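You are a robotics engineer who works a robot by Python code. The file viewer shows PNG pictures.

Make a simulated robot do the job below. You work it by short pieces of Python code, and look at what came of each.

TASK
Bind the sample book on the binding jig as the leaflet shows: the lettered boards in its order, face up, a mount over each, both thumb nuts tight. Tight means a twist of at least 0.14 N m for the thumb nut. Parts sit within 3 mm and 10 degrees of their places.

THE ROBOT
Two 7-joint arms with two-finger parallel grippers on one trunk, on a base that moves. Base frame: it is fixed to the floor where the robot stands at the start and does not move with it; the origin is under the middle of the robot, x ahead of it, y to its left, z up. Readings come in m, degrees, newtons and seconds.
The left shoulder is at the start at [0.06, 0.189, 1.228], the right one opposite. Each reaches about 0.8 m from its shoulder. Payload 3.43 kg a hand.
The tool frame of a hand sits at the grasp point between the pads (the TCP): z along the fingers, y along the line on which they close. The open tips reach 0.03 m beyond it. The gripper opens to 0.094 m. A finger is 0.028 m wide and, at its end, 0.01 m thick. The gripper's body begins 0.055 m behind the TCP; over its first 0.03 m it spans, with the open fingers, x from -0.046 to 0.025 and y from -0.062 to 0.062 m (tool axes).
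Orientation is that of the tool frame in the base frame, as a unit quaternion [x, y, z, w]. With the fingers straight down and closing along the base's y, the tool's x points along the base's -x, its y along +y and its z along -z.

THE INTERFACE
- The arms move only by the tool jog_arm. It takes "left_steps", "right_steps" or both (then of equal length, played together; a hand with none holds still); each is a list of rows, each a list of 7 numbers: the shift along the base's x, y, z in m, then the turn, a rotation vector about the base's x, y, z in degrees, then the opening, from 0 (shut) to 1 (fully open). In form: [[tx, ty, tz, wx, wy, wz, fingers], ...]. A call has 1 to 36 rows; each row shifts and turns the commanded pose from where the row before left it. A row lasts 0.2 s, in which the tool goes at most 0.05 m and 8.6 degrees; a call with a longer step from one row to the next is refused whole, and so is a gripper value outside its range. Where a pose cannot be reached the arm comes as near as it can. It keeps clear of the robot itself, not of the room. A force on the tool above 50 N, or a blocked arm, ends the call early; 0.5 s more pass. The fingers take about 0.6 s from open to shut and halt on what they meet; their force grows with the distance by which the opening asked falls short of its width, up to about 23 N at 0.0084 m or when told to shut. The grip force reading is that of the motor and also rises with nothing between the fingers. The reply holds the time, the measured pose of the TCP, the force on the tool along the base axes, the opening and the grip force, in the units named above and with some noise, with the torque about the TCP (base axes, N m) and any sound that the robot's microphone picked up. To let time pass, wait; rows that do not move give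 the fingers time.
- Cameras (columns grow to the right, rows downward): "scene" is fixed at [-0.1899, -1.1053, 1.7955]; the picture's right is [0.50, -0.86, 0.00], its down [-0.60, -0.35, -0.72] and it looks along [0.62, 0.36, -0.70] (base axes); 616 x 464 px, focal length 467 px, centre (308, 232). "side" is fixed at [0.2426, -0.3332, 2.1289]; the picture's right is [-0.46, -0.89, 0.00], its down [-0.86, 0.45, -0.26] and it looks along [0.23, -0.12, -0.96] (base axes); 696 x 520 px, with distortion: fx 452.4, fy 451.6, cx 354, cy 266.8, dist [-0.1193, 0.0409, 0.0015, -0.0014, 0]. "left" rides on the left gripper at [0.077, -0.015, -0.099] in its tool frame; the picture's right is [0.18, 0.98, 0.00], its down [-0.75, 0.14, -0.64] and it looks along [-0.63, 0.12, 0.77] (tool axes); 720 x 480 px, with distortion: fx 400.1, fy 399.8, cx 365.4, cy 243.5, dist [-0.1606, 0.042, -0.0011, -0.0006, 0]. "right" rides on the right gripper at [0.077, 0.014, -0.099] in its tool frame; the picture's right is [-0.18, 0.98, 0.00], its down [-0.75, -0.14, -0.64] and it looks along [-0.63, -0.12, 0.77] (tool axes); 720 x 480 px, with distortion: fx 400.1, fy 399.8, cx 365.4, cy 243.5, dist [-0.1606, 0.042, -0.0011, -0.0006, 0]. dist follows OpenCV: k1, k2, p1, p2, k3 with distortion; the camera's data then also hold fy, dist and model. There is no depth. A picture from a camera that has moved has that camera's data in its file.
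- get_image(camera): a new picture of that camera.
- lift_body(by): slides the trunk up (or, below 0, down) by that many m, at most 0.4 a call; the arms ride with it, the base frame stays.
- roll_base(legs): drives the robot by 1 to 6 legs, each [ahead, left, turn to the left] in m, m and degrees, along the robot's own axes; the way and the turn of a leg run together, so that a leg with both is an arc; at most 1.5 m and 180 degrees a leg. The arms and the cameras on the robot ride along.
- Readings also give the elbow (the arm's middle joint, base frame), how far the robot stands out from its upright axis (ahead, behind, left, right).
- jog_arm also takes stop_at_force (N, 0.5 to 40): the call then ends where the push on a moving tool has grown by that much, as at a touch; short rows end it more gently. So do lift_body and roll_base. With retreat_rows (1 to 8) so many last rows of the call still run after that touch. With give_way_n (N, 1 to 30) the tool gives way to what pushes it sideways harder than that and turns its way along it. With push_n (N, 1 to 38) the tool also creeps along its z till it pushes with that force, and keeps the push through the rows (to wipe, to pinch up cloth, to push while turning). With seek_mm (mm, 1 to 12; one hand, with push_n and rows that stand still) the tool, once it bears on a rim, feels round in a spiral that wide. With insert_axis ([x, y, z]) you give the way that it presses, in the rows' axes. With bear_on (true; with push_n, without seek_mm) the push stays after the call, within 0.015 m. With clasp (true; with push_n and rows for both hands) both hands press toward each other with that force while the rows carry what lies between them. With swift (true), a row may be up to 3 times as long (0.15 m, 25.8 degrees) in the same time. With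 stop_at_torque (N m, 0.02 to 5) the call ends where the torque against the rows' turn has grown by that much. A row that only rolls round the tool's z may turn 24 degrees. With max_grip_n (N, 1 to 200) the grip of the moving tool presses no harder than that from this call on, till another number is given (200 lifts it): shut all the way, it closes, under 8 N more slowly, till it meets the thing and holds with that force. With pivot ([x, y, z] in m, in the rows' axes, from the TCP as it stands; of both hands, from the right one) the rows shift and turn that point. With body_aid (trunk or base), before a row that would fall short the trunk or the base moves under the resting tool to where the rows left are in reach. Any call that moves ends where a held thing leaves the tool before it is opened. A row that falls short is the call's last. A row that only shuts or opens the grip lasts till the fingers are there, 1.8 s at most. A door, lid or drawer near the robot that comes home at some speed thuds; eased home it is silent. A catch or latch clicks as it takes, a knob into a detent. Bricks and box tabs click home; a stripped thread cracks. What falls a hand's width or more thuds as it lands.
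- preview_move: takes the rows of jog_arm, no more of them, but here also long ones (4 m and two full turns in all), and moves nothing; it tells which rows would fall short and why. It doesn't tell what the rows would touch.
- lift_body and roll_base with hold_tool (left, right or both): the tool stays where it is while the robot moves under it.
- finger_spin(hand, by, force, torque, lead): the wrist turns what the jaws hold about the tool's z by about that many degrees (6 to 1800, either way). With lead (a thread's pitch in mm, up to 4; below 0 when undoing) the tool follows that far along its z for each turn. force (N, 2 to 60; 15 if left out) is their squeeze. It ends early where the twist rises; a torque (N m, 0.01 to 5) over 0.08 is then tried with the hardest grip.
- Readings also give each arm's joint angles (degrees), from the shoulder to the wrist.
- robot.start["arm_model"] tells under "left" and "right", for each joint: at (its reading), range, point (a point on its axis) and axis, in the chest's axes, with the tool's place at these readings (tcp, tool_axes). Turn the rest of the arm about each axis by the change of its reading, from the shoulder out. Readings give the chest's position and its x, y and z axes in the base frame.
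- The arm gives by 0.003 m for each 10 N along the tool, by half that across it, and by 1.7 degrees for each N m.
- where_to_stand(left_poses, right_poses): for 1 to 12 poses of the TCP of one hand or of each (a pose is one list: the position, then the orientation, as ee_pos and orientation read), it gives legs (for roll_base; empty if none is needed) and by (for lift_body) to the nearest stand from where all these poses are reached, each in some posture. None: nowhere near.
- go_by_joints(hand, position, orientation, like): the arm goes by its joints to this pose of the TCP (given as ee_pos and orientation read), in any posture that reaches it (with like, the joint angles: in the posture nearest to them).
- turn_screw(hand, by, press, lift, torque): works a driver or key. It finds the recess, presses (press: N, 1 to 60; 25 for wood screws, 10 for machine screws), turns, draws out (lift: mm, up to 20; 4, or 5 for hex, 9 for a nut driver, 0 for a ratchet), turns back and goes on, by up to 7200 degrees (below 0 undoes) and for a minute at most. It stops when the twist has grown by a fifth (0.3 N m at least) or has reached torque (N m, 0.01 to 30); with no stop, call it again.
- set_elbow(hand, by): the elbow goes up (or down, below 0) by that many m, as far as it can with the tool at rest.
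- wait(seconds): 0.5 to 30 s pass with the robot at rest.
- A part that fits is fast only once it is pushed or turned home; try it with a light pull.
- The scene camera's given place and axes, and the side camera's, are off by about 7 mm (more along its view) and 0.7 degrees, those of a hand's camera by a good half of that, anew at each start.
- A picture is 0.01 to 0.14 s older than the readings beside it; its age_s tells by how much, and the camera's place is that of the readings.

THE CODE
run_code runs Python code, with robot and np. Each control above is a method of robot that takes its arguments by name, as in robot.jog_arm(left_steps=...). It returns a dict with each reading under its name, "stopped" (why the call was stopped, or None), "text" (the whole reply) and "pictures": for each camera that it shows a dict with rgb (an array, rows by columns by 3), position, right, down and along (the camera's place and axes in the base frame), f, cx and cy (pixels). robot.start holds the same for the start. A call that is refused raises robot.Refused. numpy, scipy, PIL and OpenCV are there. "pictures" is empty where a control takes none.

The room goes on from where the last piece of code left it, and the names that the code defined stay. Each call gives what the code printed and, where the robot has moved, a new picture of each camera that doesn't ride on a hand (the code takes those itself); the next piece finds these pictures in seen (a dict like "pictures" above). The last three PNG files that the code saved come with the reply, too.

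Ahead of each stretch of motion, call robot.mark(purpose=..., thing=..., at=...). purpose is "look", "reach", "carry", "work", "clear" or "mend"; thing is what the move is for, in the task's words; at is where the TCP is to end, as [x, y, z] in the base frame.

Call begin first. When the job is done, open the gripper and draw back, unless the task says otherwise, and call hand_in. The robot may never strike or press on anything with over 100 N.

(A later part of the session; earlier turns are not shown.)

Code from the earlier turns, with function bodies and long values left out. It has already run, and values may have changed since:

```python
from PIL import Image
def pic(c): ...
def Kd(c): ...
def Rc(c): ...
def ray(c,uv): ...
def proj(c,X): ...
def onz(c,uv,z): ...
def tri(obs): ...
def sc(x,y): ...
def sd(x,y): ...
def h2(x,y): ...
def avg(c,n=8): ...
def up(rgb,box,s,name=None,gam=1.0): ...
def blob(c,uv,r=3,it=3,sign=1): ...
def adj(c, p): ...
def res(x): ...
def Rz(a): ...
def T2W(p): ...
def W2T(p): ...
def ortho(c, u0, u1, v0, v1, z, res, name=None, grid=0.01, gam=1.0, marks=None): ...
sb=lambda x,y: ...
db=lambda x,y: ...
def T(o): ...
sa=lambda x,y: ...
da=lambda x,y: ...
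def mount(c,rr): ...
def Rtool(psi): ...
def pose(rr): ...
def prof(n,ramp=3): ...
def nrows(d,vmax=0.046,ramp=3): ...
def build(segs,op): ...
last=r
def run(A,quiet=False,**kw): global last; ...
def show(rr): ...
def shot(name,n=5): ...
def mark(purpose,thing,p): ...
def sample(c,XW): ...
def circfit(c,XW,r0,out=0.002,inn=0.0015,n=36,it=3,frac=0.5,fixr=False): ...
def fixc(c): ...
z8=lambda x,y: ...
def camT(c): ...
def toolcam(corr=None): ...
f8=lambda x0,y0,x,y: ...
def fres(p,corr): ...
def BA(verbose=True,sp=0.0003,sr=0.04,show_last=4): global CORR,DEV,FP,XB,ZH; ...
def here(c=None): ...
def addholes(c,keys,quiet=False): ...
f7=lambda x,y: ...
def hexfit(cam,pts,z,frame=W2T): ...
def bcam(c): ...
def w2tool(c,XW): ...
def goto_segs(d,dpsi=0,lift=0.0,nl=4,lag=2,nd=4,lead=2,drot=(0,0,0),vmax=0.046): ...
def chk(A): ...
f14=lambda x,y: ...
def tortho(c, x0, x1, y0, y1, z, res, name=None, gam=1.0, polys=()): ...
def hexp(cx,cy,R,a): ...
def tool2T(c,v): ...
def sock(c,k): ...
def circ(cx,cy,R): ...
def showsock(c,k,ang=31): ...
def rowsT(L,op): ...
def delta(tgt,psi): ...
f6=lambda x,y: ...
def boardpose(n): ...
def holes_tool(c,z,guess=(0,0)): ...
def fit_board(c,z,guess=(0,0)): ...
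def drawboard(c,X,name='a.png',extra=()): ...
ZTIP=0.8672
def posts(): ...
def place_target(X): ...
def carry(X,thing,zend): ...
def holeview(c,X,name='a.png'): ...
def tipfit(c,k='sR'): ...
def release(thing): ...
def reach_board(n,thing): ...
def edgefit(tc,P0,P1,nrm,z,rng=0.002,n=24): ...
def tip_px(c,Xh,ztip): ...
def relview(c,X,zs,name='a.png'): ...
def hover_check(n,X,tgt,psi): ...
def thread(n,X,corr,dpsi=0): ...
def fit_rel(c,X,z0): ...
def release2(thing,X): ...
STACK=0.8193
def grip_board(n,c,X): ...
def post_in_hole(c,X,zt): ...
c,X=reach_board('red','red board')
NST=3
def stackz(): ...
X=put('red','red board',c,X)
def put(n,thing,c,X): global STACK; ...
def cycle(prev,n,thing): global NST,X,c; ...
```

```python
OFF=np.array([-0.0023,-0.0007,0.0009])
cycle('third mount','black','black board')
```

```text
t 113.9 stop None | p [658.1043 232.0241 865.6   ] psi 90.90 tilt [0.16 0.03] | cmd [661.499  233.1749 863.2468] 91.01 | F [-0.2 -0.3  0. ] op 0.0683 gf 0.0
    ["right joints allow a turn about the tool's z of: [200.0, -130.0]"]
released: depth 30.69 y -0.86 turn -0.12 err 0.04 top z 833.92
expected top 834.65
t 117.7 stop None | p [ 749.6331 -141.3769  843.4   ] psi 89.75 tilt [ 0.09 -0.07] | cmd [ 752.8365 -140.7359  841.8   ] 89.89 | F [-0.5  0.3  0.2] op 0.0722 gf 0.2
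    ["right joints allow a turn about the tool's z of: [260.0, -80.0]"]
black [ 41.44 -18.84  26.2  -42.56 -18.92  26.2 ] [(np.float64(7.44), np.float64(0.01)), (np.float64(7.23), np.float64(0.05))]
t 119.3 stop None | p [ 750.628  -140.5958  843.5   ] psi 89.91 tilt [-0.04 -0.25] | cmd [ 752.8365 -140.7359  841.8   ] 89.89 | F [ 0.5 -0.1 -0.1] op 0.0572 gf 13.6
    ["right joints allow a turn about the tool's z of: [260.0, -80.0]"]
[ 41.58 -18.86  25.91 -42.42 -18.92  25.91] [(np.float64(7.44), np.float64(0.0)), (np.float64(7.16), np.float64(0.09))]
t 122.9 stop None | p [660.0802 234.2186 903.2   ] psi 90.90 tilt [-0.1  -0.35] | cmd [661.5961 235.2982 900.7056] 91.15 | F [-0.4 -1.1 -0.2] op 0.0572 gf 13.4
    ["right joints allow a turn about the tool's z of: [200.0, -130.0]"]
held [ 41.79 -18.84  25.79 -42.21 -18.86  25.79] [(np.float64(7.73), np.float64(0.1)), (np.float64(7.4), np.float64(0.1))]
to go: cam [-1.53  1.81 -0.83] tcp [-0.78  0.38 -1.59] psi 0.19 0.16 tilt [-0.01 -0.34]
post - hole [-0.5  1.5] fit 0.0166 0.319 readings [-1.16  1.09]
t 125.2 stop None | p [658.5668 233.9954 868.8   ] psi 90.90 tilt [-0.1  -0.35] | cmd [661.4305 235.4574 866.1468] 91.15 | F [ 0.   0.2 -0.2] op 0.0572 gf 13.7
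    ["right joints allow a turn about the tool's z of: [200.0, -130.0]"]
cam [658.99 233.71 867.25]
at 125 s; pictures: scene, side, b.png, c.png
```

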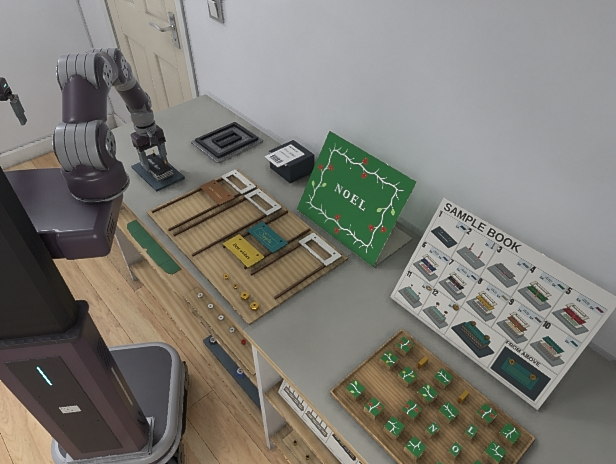

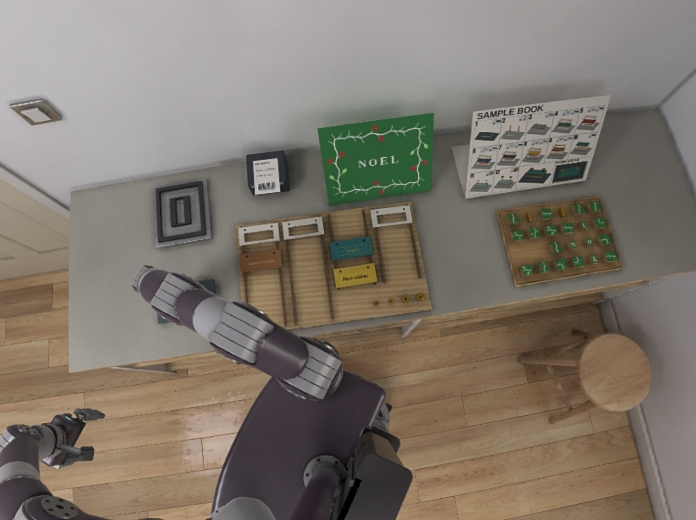

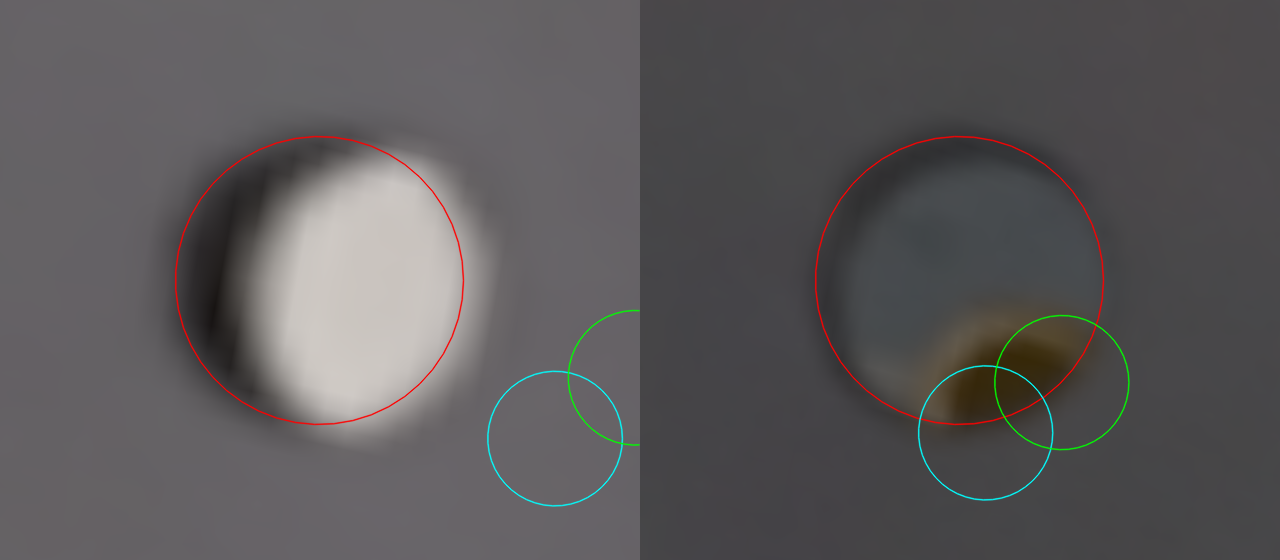

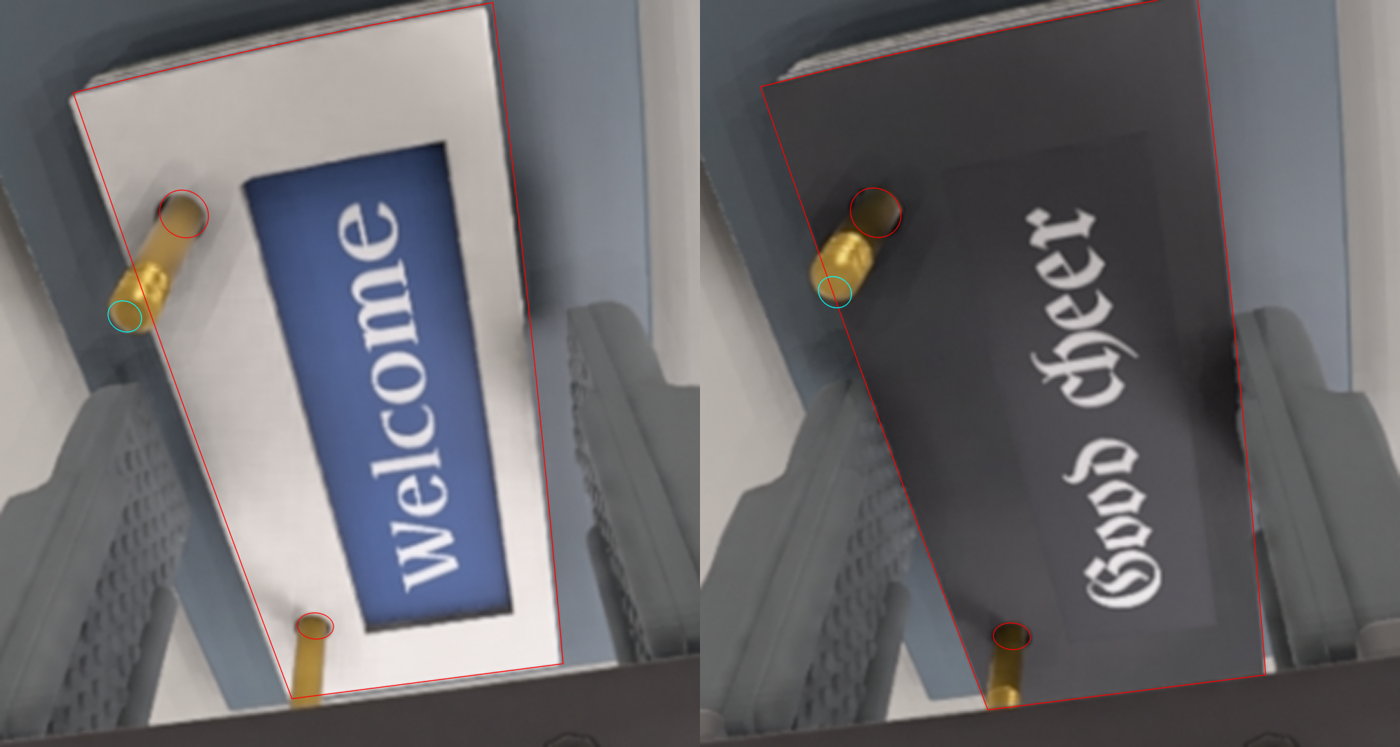

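```python
OFF=np.array([-0.0024,-0.0008,0.0011]); ZPICK=0.8431
cycle('black board','m01','fourth mount')
```

```text
t 125.7 stop None | p [658.5064 233.8675 868.7   ] psi 90.99 tilt [-0.01 -0.41] | cmd [661.4305 235.4574 866.1468] 91.15 | F [ 0.2 -0.2  0. ] op 0.0683 gf 0.1
    ["right joints allow a turn about the tool's z of: [200.0, -130.0]"]
released: depth 31.06 y -0.67 turn -0.03 err 0.04 top z 836.54
expected top 837.65
t 130.1 stop None | p [ 836.7048 -142.4907  844.7   ] psi 90.32 tilt [0.07 0.09] | cmd [ 839.1929 -140.5104  842.    ] 90.47 | F [-0.3  0.3  0.1] op 0.0716 gf 0.1
    ["right joints allow a turn about the tool's z of: [260.0, -80.0]"]
m01 [ 40.45 -19.17  27.07 -43.55 -19.37  27.07] [(np.float64(7.19), np.float64(0.02)), (np.float64(7.06), np.float64(0.01))]
t 130.7 stop None | p [ 835.4262 -141.8863  844.5   ] psi 90.32 tilt [-0.09  0.07] | cmd [ 839.1929 -140.5104  842.    ] 90.47 | F [-0.6  0.2  0.3] op 0.0571 gf 15.2
    ["right joints allow a turn about the tool's z of: [260.0, -80.0]"]
[ 41.35 -18.85  26.06 -42.65 -18.93  26.06] [(np.float64(7.28), np.float64(0.01)), (np.float64(7.02), np.float64(0.1))]
t 134.6 stop None | p [658.3169 235.2867 902.4   ] psi 91.47 tilt [ 0.09 -0.06] | cmd [661.6995 235.165  900.6601] 91.17 | F [-0.4  0.4 -0.2] op 0.0571 gf 15.5
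    ["right joints allow a turn about the tool's z of: [200.0, -130.0]"]
held [ 41.28 -18.95  26.24 -42.72 -18.97  26.24] [(np.float64(7.23), np.float64(0.01)), (np.float64(7.25), np.float64(0.07))]
to go: cam [-0.03  0.17  0.76] tcp [ 0.98 -0.92 -0.64] psi -0.29 -0.4 tilt [ 0.05 -0.08]
post - hole [0.1 0.3] fit 0.0188 0.334 readings [ 0.48 -0.37]
t 136.7 stop None | p [659.4548 233.8885 872.2   ] psi 91.31 tilt [ 0.25 -0.04] | cmd [661.7572 235.0576 868.9468] 91.17 | F [ 0.  -0.4 -0.4] op 0.0571 gf 15.1
    ["right joints allow a turn about the tool's z of: [200.0, -130.0]"]
cam [660.94 233.96 870.38]
at 137 s; pictures: scene, side, b.png, c.png
```

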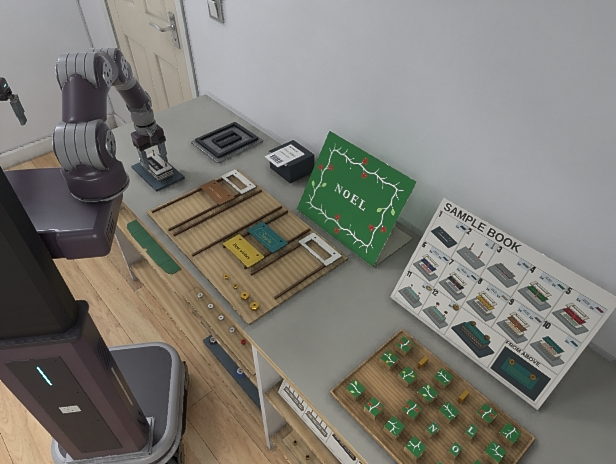

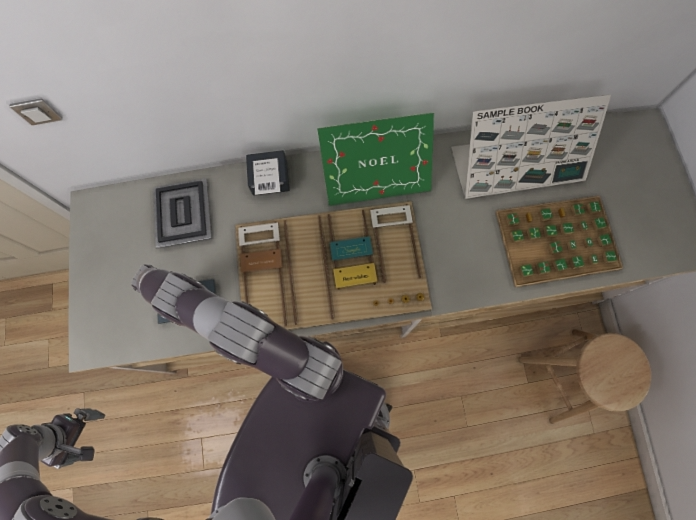

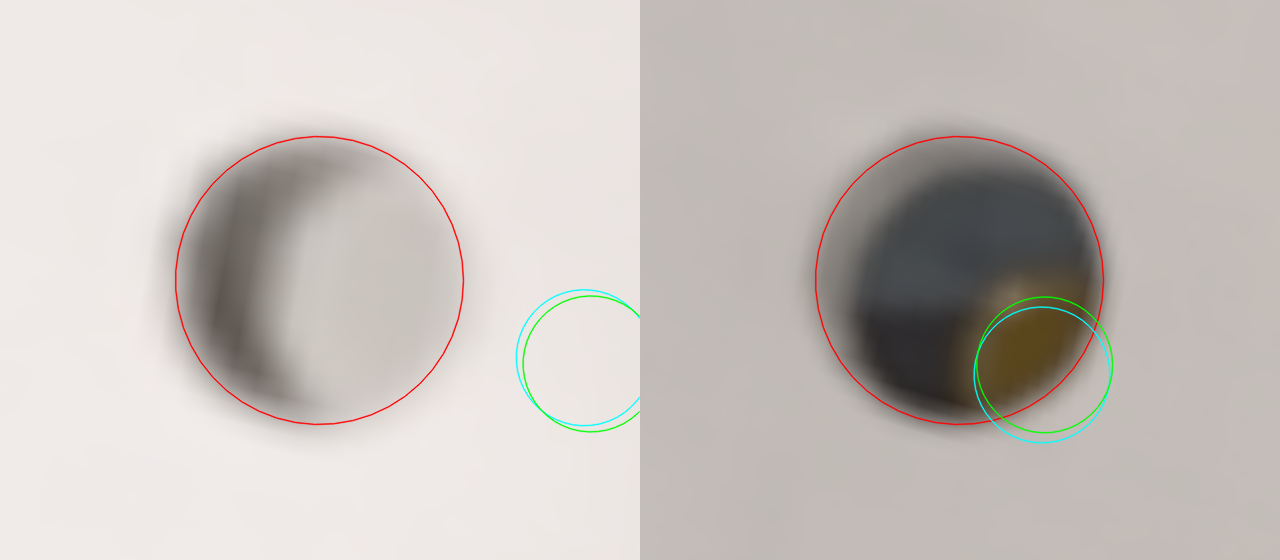

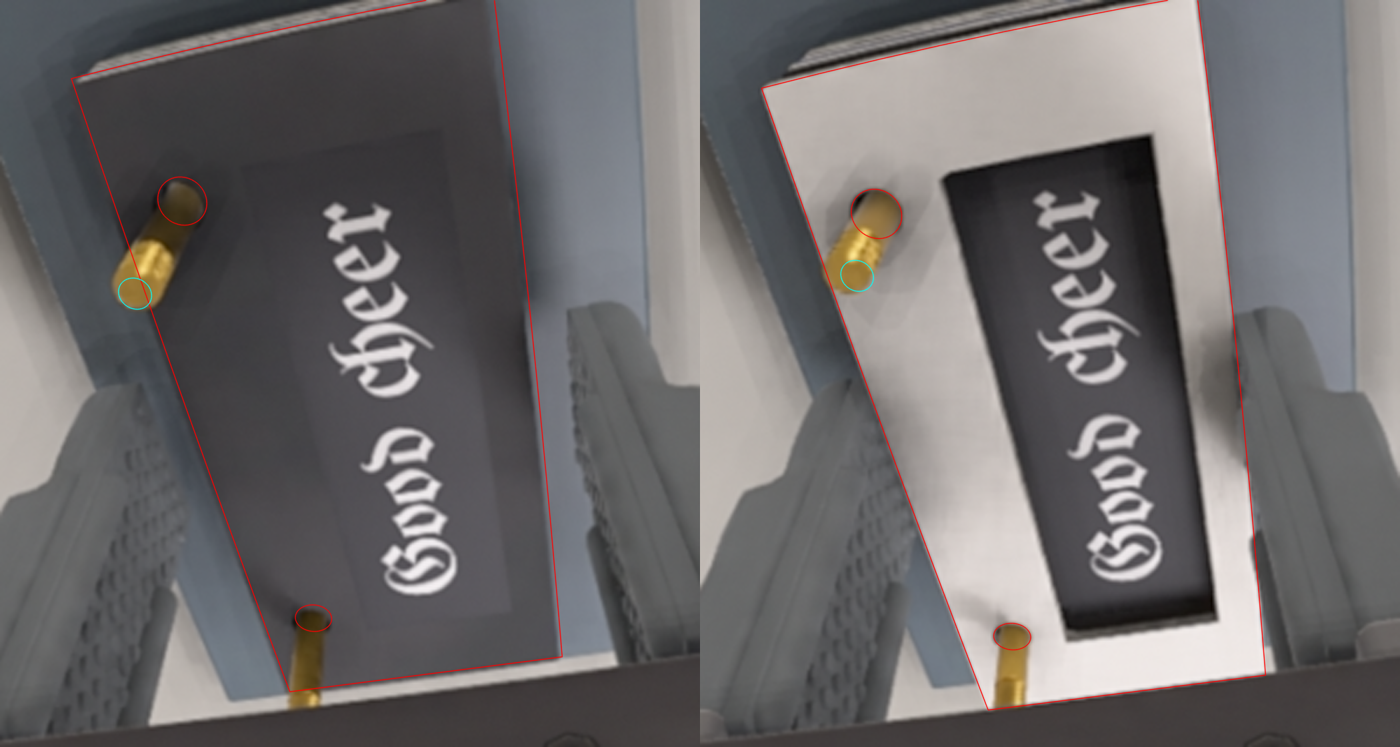

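```python
def stackz(): return 0.8142+0.00282*NST
cycle('fourth mount','yellow','yellow board')
```

```text
t 137.3 stop None | p [659.3607 233.8548 872.3   ] psi 91.31 tilt [ 0.19 -0.13] | cmd [661.7572 235.0576 868.9468] 91.17 | F [-0.2  0.2  0. ] op 0.0683 gf 0.0
    ["right joints allow a turn about the tool's z of: [200.0, -130.0]"]
released: depth 30.42 y 0.13 turn 0.2 err 0.04 top z 840.39
expected top 839.58
t 142.1 stop None | p [ 664.7592 -279.8949  843.    ] psi 90.74 tilt [-0.07 -0.09] | cmd [ 666.9332 -278.6075  842.    ] 90.95 | F [-0.2 -0.9  0.8] op 0.071 gf 0.0
    ["right joints allow a turn about the tool's z of: [290.0, -220.0]"]
yellow [ 40.75 -18.63  26.1  -43.25 -18.75  26.1 ] [(np.float64(7.28), np.float64(0.01)), (np.float64(7.18), np.float64(0.05))]
t 143.4 stop None | p [ 664.2815 -279.7473  843.1   ] psi 90.74 tilt [-0.13 -0.19] | cmd [ 666.9332 -278.6075  842.    ] 90.95 | F [1.  0.2 0.1] op 0.0572 gf 13.5
    ["right joints allow a turn about the tool's z of: [290.0, -220.0]"]
[ 40.79 -18.75  26.09 -43.21 -18.86  26.09] [(np.float64(7.28), np.float64(0.02)), (np.float64(7.18), np.float64(0.01))]
t 147.7 stop None | p [660.1348 233.176  902.4   ] psi 90.74 tilt [-0.13 -0.19] | cmd [661.7954 234.6006 900.6926] 91.18 | F [-1.1 -0.6  0.7] op 0.0572 gf 13.6
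    ["right joints allow a turn about the tool's z of: [200.0, -130.0]"]
held [ 40.69 -18.84  26.31 -43.31 -18.88  26.31] [(np.float64(7.35), np.float64(0.05)), (np.float64(7.38), np.float64(0.09))]
to go: cam [-0.37  1.49  1.65] tcp [-0.74  0.62 -0.61] psi 0.17 0.35 tilt [-0.11 -0.39]
post - hole [-1.2  1.1] fit 0.0242 0.38 readings [-0.56  1.06]
t 149.6 stop None | p [658.1902 233.8605 872.    ] psi 90.90 tilt [ 0.09 -0.07] | cmd [661.6197 234.7163 870.8768] 91.18 | F [0.3 0.2 0.4] op 0.0572 gf 13.9
    ["right joints allow a turn about the tool's z of: [200.0, -130.0]"]
cam [659.31 232.48 869.91]
at 150 s; pictures: scene, side, b.png, c.png
```

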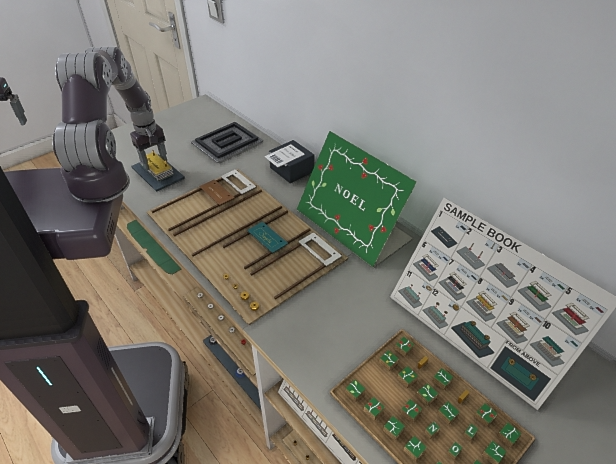

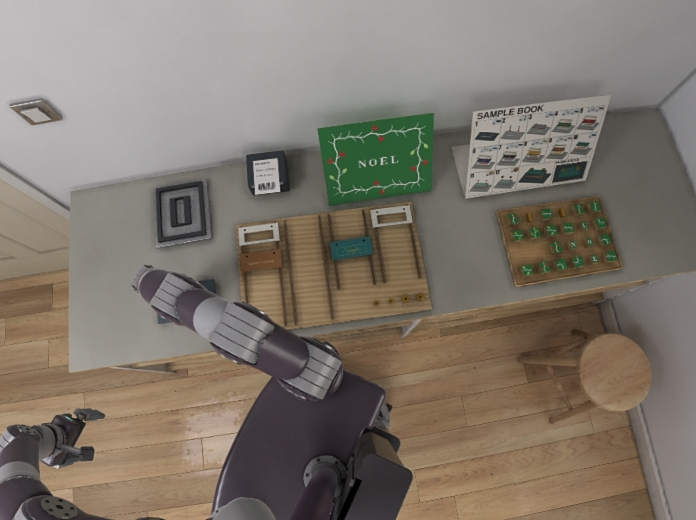

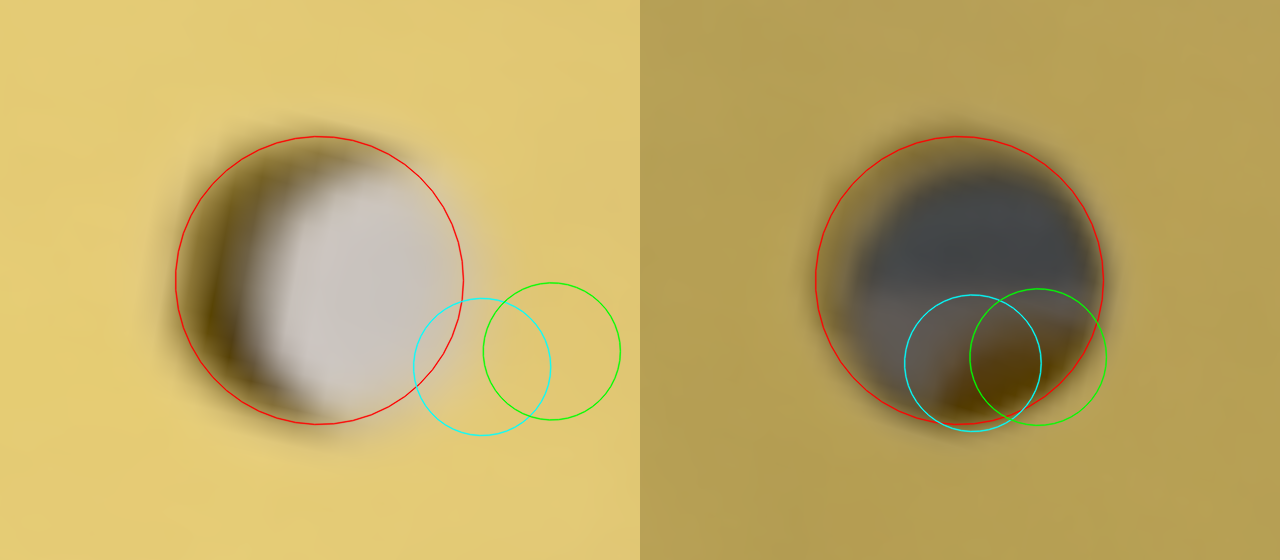

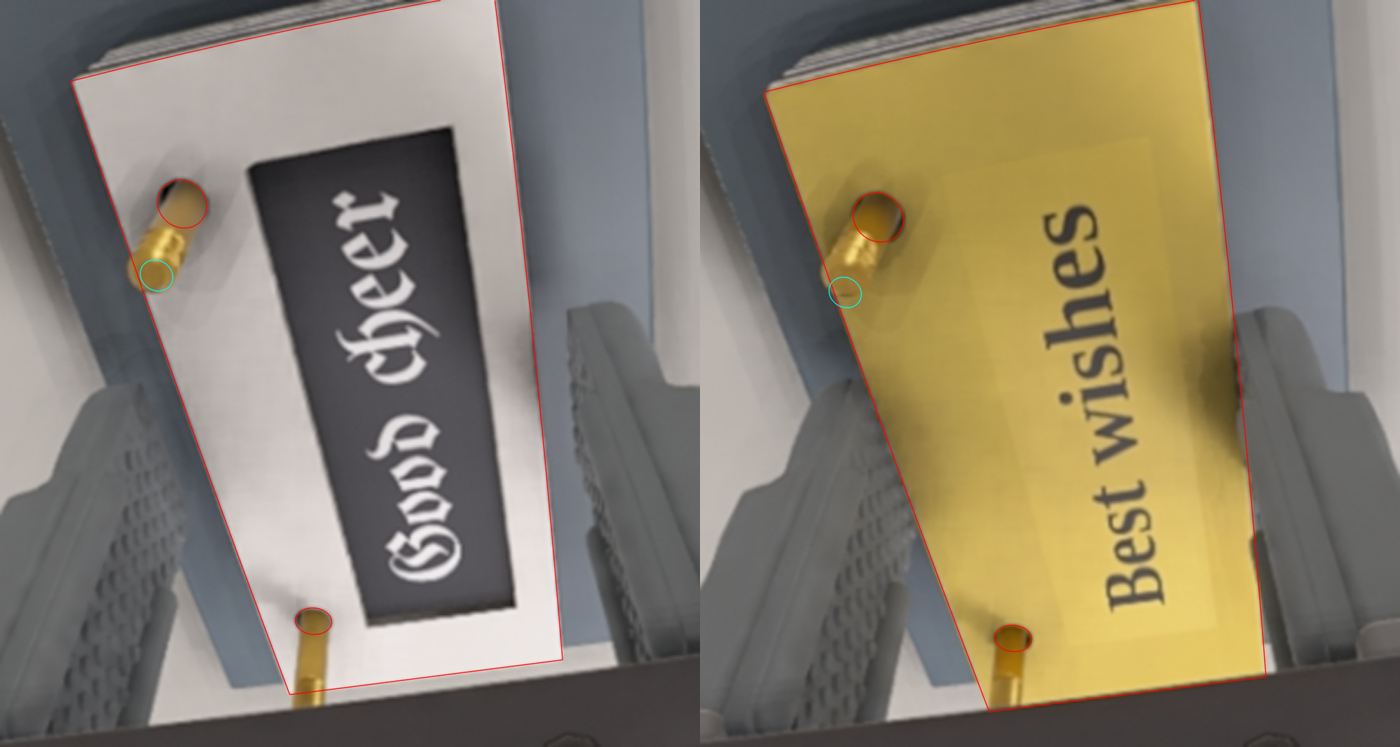

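```python
def stackz(): return 0.8137+0.00294*NST
cycle('yellow board','m03','fifth mount')
```

```text
t 150.2 stop None | p [658.2507 233.9884 872.1   ] psi 90.90 tilt [ 0.12 -0.22] | cmd [661.6197 234.7163 870.8768] 91.18 | F [ 0.   0.5 -0.5] op 0.0681 gf 0.0
    ["right joints allow a turn about the tool's z of: [200.0, -130.0]"]
released: depth 29.28 y 0.02 turn -0.07 err 0.04 top z 841.73
expected top 843.0999999999999
t 155.9 stop None | p [ 836.3616 -417.7151  843.8   ] psi 89.34 tilt [0. 0.] | cmd [ 839.1106 -416.3532  842.    ] 89.32 | F [-0.3 -0.3  0.3] op 0.0721 gf 0.0
    ["right joints allow a turn about the tool's z of: [290.0, -50.0]"]
m03 [ 41.74 -18.96  27.05 -42.26 -19.25  27.05] [(np.float64(7.17), np.float64(0.01)), (np.float64(7.09), np.float64(0.01))]
t 157.0 stop None | p [ 836.7789 -417.9906  843.6   ] psi 89.34 tilt [0. 0.] | cmd [ 839.1106 -416.3532  842.    ] 89.32 | F [ 0.1  0.5 -0.2] op 0.0571 gf 13.3
    ["right joints allow a turn about the tool's z of: [290.0, -50.0]"]
[ 41.39 -19.1   26.94 -42.61 -18.8   26.94] [(np.float64(7.17), np.float64(0.01)), (np.float64(7.06), np.float64(0.02))]
t 162.2 stop None | p [658.8957 234.8567 903.2   ] psi 90.74 tilt [ 0.12 -0.22] | cmd [661.6351 235.2895 901.5397] 90.90 | F [-0.2 -0.5  0.6] op 0.0571 gf 13.4
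    ["right joints allow a turn about the tool's z of: [200.0, -130.0]"]
held [ 41.34 -19.2   27.22 -42.66 -18.83  27.22] [(np.float64(7.31), np.float64(0.0)), (np.float64(7.24), np.float64(0.09))]
to go: cam [ 0.1   0.5  -0.55] tcp [ 0.34 -0.37 -0.56] psi 0.15 0.07 tilt [ 0.01 -0.31]
post - hole [0.1 2.3] fit 0.0524 0.277 readings [0.22 0.07]
Traceback (most recent call last):
  File "code54", line 3, in <module>
    cycle('yellow board','m03','fifth mount')
    ~~~~~^^^^^^^^^^^^^^^^^^^^^^^^^^^^^^^^^^^^
  File "code48", line 21, in cycle
    X=put(n,thing,c,X)
  File "code48", line 13, in put
    assert np.linalg.norm(m)<1.8 and np.linalg.norm(v-e[:2]*1000)<1.8 and abs(ep)<0.7,'check by eye'
           ^^^^^^^^^^^^^^^^^^^^^^^^^^^^^^^^^^^^^^^^^^^^^^^^^^^^^^^^^^^^^^^^^^^^^^^^^^
AssertionError: check by eye
at 162 s; pictures: scene, side, a.png, b.png
```

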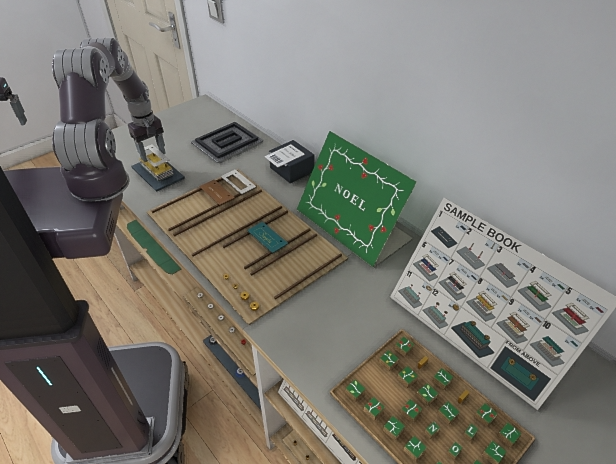

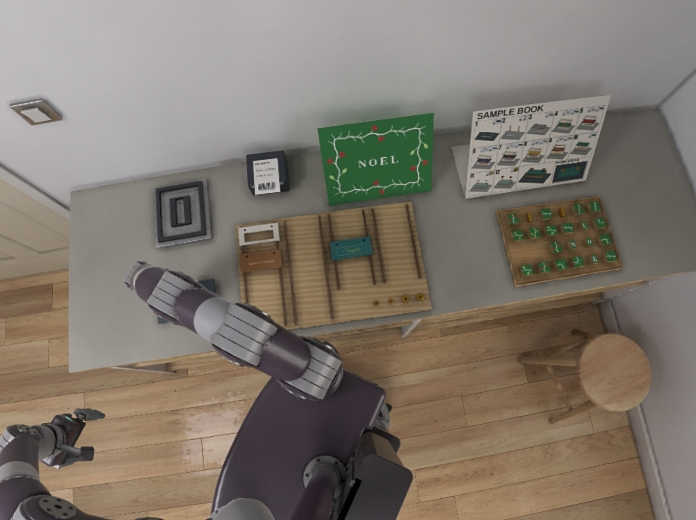

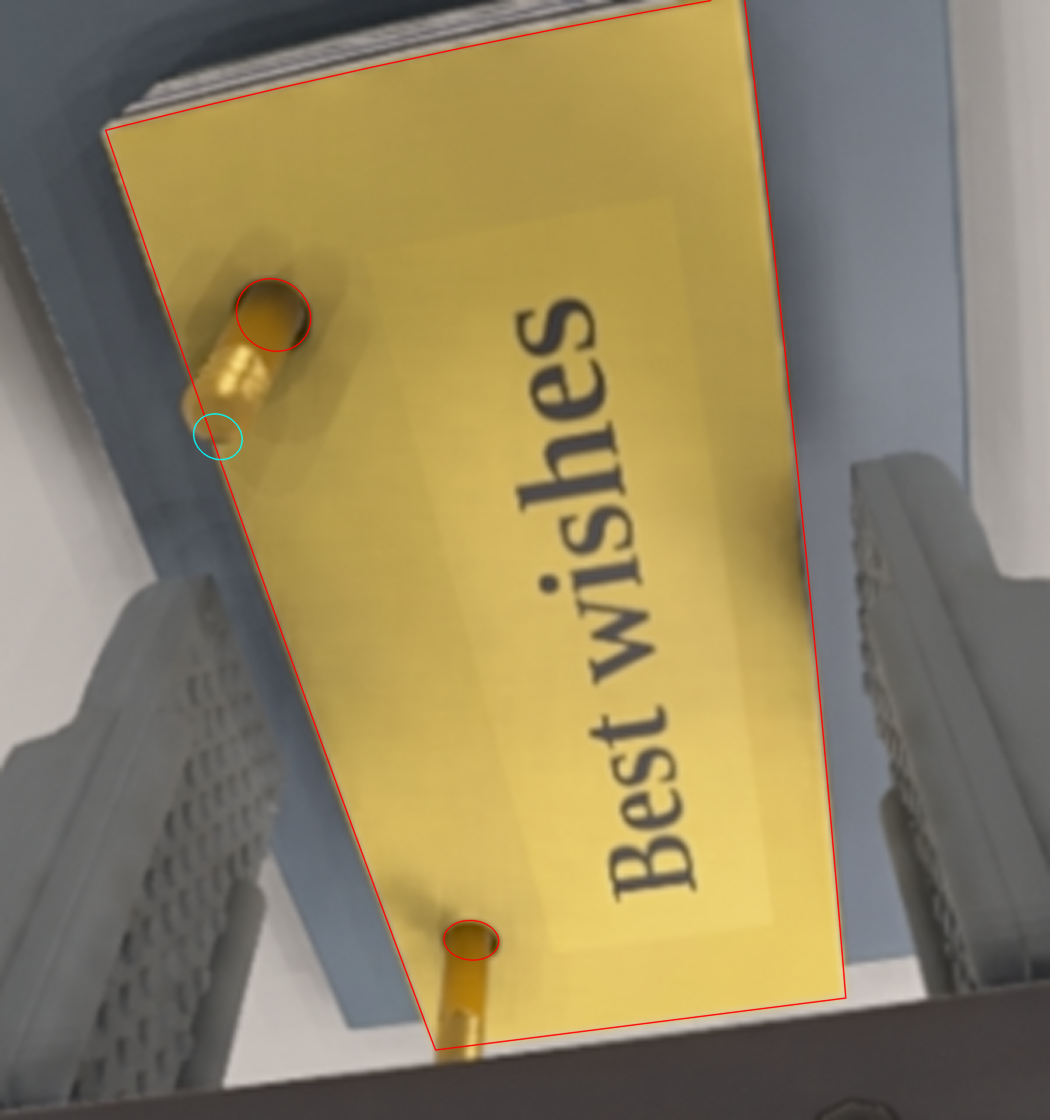

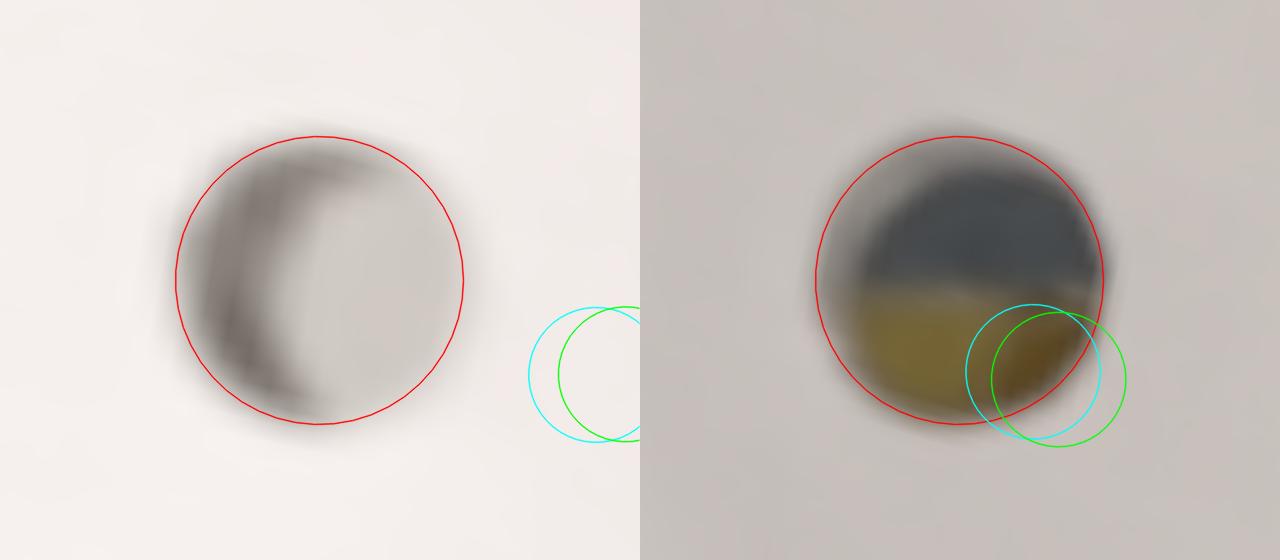

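```python
c=thread('m03',X,(0,-0.1)); relview(c,X,X[0][2],'c.png');
```

```text
t 164.1 stop None | p [661.3715 234.4685 877.    ] psi 90.74 tilt [ 0.12 -0.22] | cmd [661.6351 235.1895 874.3968] 90.90 | F [-0.5  0.2  0.4] op 0.0571 gf 13.5
    ["right joints allow a turn about the tool's z of: [200.0, -130.0]"]
cam [660.66 234.14 874.73]
at 164 s; pictures: scene, side, c.png
```

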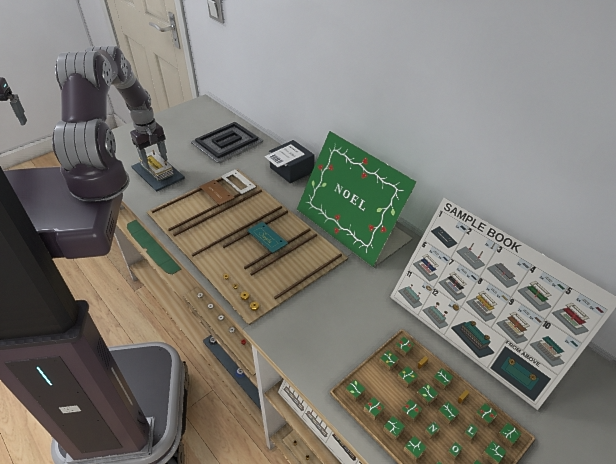

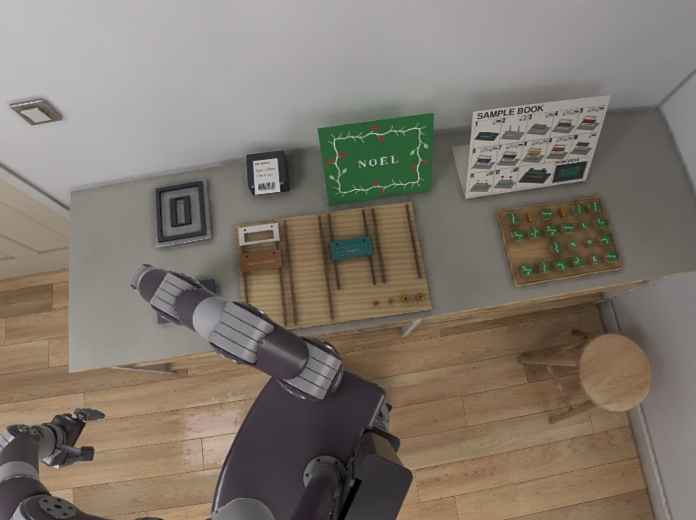

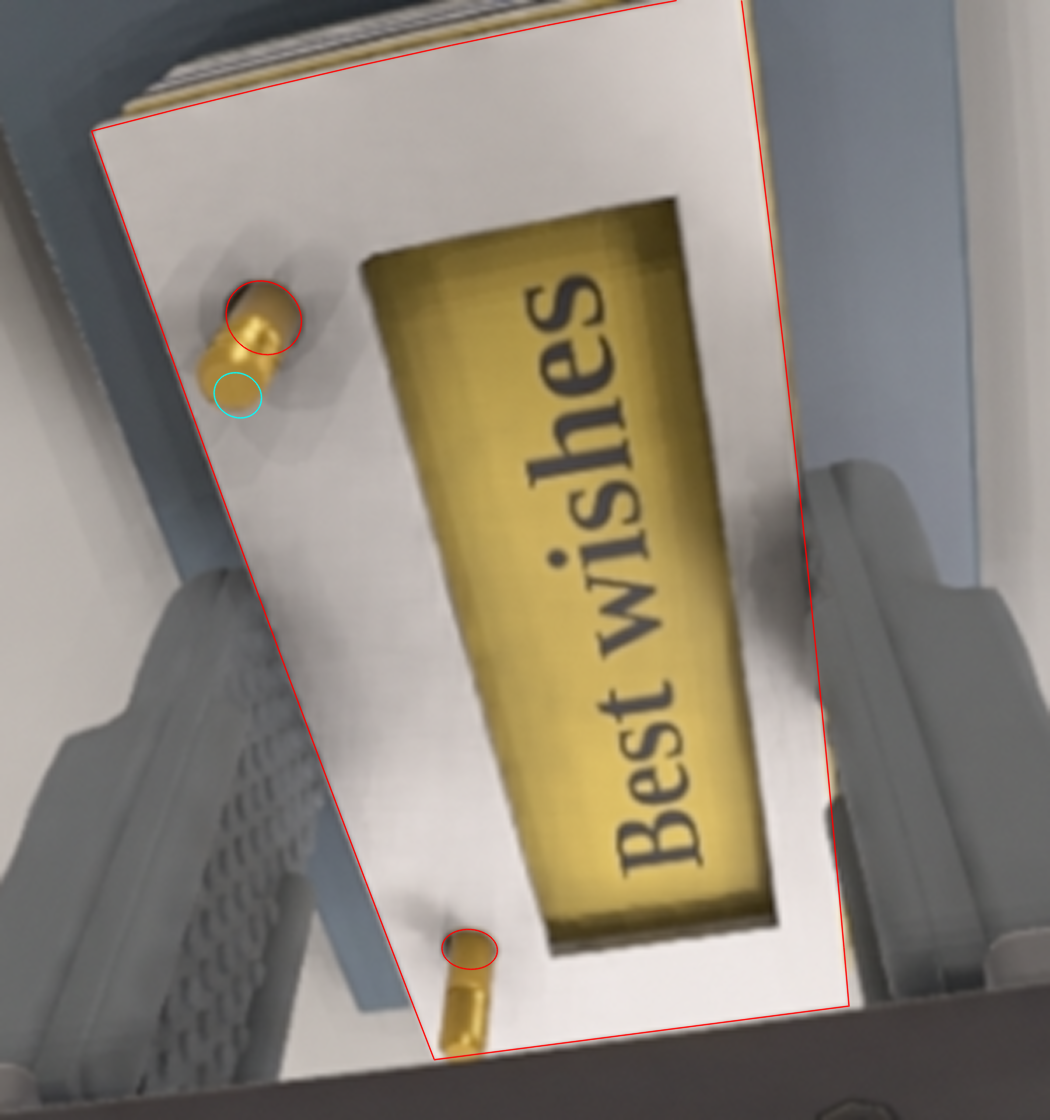

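```python
def stackz(): return 0.8139+0.00287*NST
cycle('fifth mount','brown','brown board')
```

```text
t 164.7 stop None | p [661.1228 234.2732 876.6   ] psi 90.74 tilt [ 0.06 -0.32] | cmd [661.6351 235.1895 874.3968] 90.90 | F [ 0.  -0.1  0. ] op 0.0681 gf 0.1
    ["right joints allow a turn about the tool's z of: [200.0, -130.0]"]
released: depth 28.91 y 0.46 turn -0.12 err 0.05 top z 846.38
expected top 845.4699999999999
t 168.1 stop None | p [752.0846  -3.1608 843.5   ] psi 89.24 tilt [0. 0.] | cmd [753.1194  -2.8851 842.    ] 89.47 | F [-0.6 -0.4  1.2] op 0.0726 gf 0.1
    ["right joints allow a turn about the tool's z of: [240.0, -100.0]"]
brown [ 41.94 -18.15  26.59 -42.06 -18.    26.59] [(np.float64(7.36), np.float64(0.01)), (np.float64(7.12), np.float64(0.02))]
t 169.2 stop None | p [751.7347  -3.0737 843.1   ] psi 89.24 tilt [-0.16 -0.03] | cmd [753.1194  -2.8851 842.    ] 89.47 | F [-0.1 -0.4  0.6] op 0.0572 gf 13.4
    ["right joints allow a turn about the tool's z of: [240.0, -100.0]"]
[ 42.6  -18.82  25.76 -41.4  -18.96  25.76] [(np.float64(7.37), np.float64(0.01)), (np.float64(7.21), np.float64(0.04))]
t 171.8 stop None | p [659.1153 237.8031 901.6   ] psi 90.90 tilt [0. 0.] | cmd [661.6762 236.3985 900.3576] 91.20 | F [0.3 0.4 0.3] op 0.0572 gf 14.4
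    ["right joints allow a turn about the tool's z of: [200.0, -130.0]"]
held [ 42.55 -18.91  25.93 -41.45 -18.99  25.93] [(np.float64(7.52), np.float64(0.01)), (np.float64(7.41), np.float64(0.09))]
to go: cam [ 1.09 -1.16 -0.42] tcp [ 0.16 -2.2  -0.14] psi 0.04 0.21 tilt [ 0.11 -0.18]
post - hole [ 1.  -1.2] fit 0.0142 0.35 readings [ 0.62 -1.68]
t 173.4 stop None | p [659.6012 235.8528 879.2   ] psi 91.06 tilt [0.16 0.03] | cmd [661.8386 236.0104 876.7668] 91.20 | F [-0.4  0.1  0.7] op 0.0572 gf 13.9
    ["right joints allow a turn about the tool's z of: [200.0, -130.0]"]
cam [659.15 235.92 878.18]
at 173 s; pictures: scene, side, b.png, c.png
```

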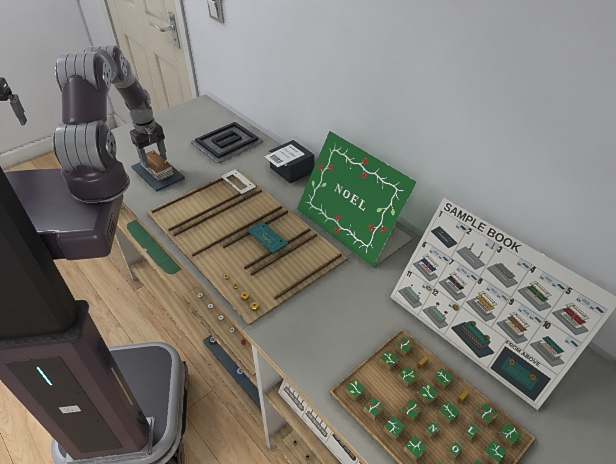

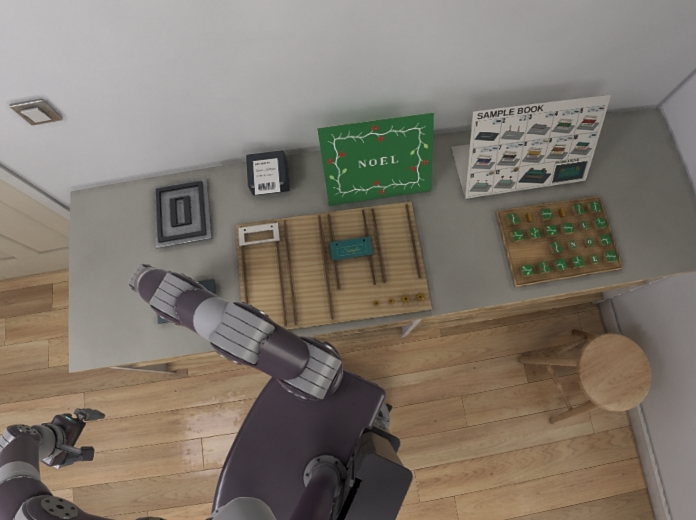

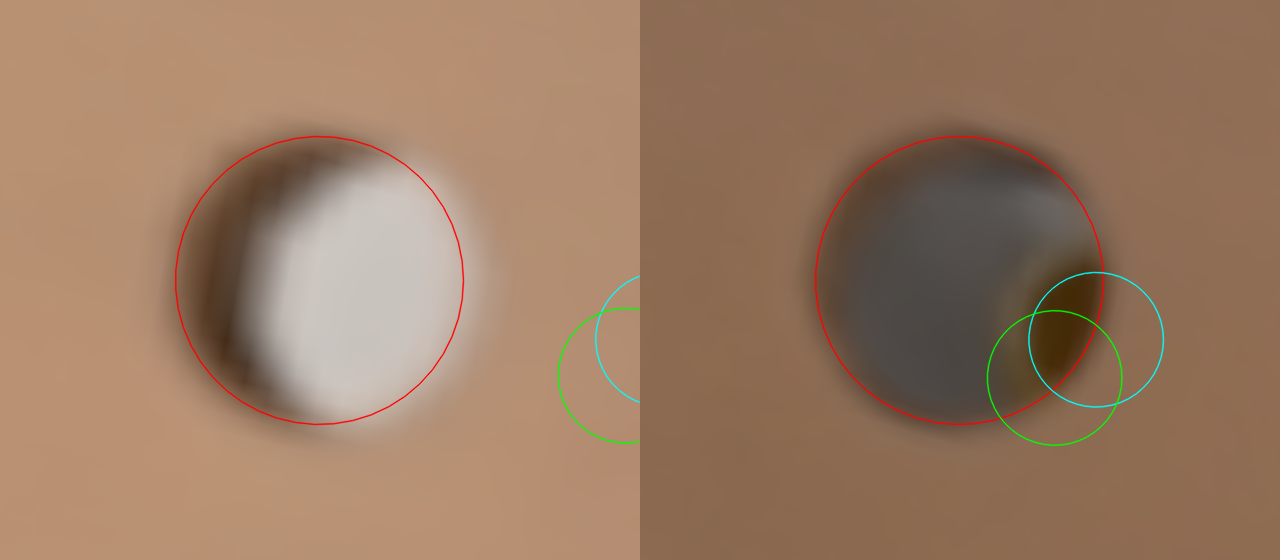

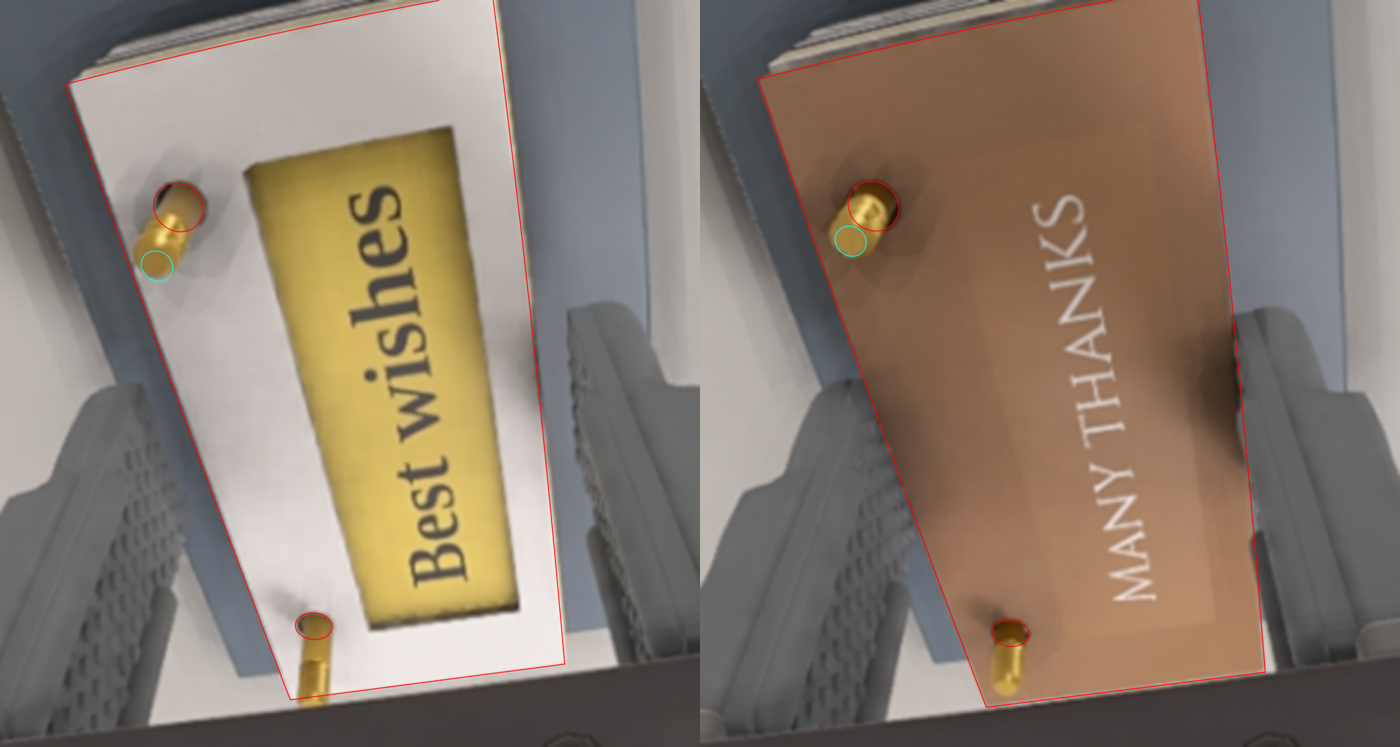

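```python
def stackz(): return 0.8139+0.00291*NST
cycle('brown board','m00','sixth mount')
```

```text
t 174.0 stop None | p [658.9213 236.5653 876.6   ] psi 91.06 tilt [ 0.09 -0.07] | cmd [661.8386 236.0104 876.7668] 91.20 | F [-0.5  0.3 -0.3] op 0.0684 gf 0.1
    ["right joints allow a turn about the tool's z of: [200.0, -130.0]"]
released: depth 28.26 y -0.03 turn 0.05 err 0.05 top z 848.96
expected top 848.8199999999999
t 177.0 stop None | p [835.8111  -1.7548 842.6   ] psi 90.16 tilt [-0.13 -0.19] | cmd [838.829   -3.1111 842.    ] 90.36 | F [ 0.4  0.9 -0.3] op 0.0723 gf 0.0
    ["right joints allow a turn about the tool's z of: [240.0, -100.0]"]
m00 [ 42.81 -19.01  25.78 -41.18 -19.61  25.78] [(np.float64(7.29), np.float64(0.02)), (np.float64(7.1), np.float64(0.08))]
t 178.1 stop None | p [836.1272  -1.7478 842.4   ] psi 90.16 tilt [-0.2  -0.28] | cmd [838.829   -3.1111 842.    ] 90.36 | F [0.4 0.6 0. ] op 0.0574 gf 13.4
    ["right joints allow a turn about the tool's z of: [240.0, -100.0]"]
[ 43.08 -18.7   25.09 -40.92 -18.96  25.09] [(np.float64(7.23), np.float64(0.01)), (np.float64(7.08), np.float64(0.01))]
t 181.2 stop None | p [659.6    237.3394 900.3   ] psi 91.15 tilt [-0.04 -0.25] | cmd [661.7264 236.8514 899.6858] 91.28 | F [-0.8  0.   0. ] op 0.0574 gf 13.8
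    ["right joints allow a turn about the tool's z of: [200.0, -130.0]"]
held [ 42.99 -18.8   25.35 -41.01 -19.    25.35] [(np.float64(7.24), np.float64(0.0)), (np.float64(7.31), np.float64(0.01))]
to go: cam [-0.86 -0.57  1.33] tcp [-0.27 -1.29  0.49] psi 0.07 0.04 tilt [-0.1  -0.46]
post - hole [-0.3 -0.8] fit 0.0175 0.136 readings [-0.57 -0.93]
t 182.8 stop None | p [660.9855 237.623  882.3   ] psi 91.15 tilt [-0.01 -0.41] | cmd [661.6397 236.5788 880.1168] 91.28 | F [-0.6  0.7 -0.5] op 0.0574 gf 14.0
    ["right joints allow a turn about the tool's z of: [200.0, -130.0]"]
cam [659.72 236.83 881.81]
at 183 s; pictures: scene, side, b.png, c.png
```

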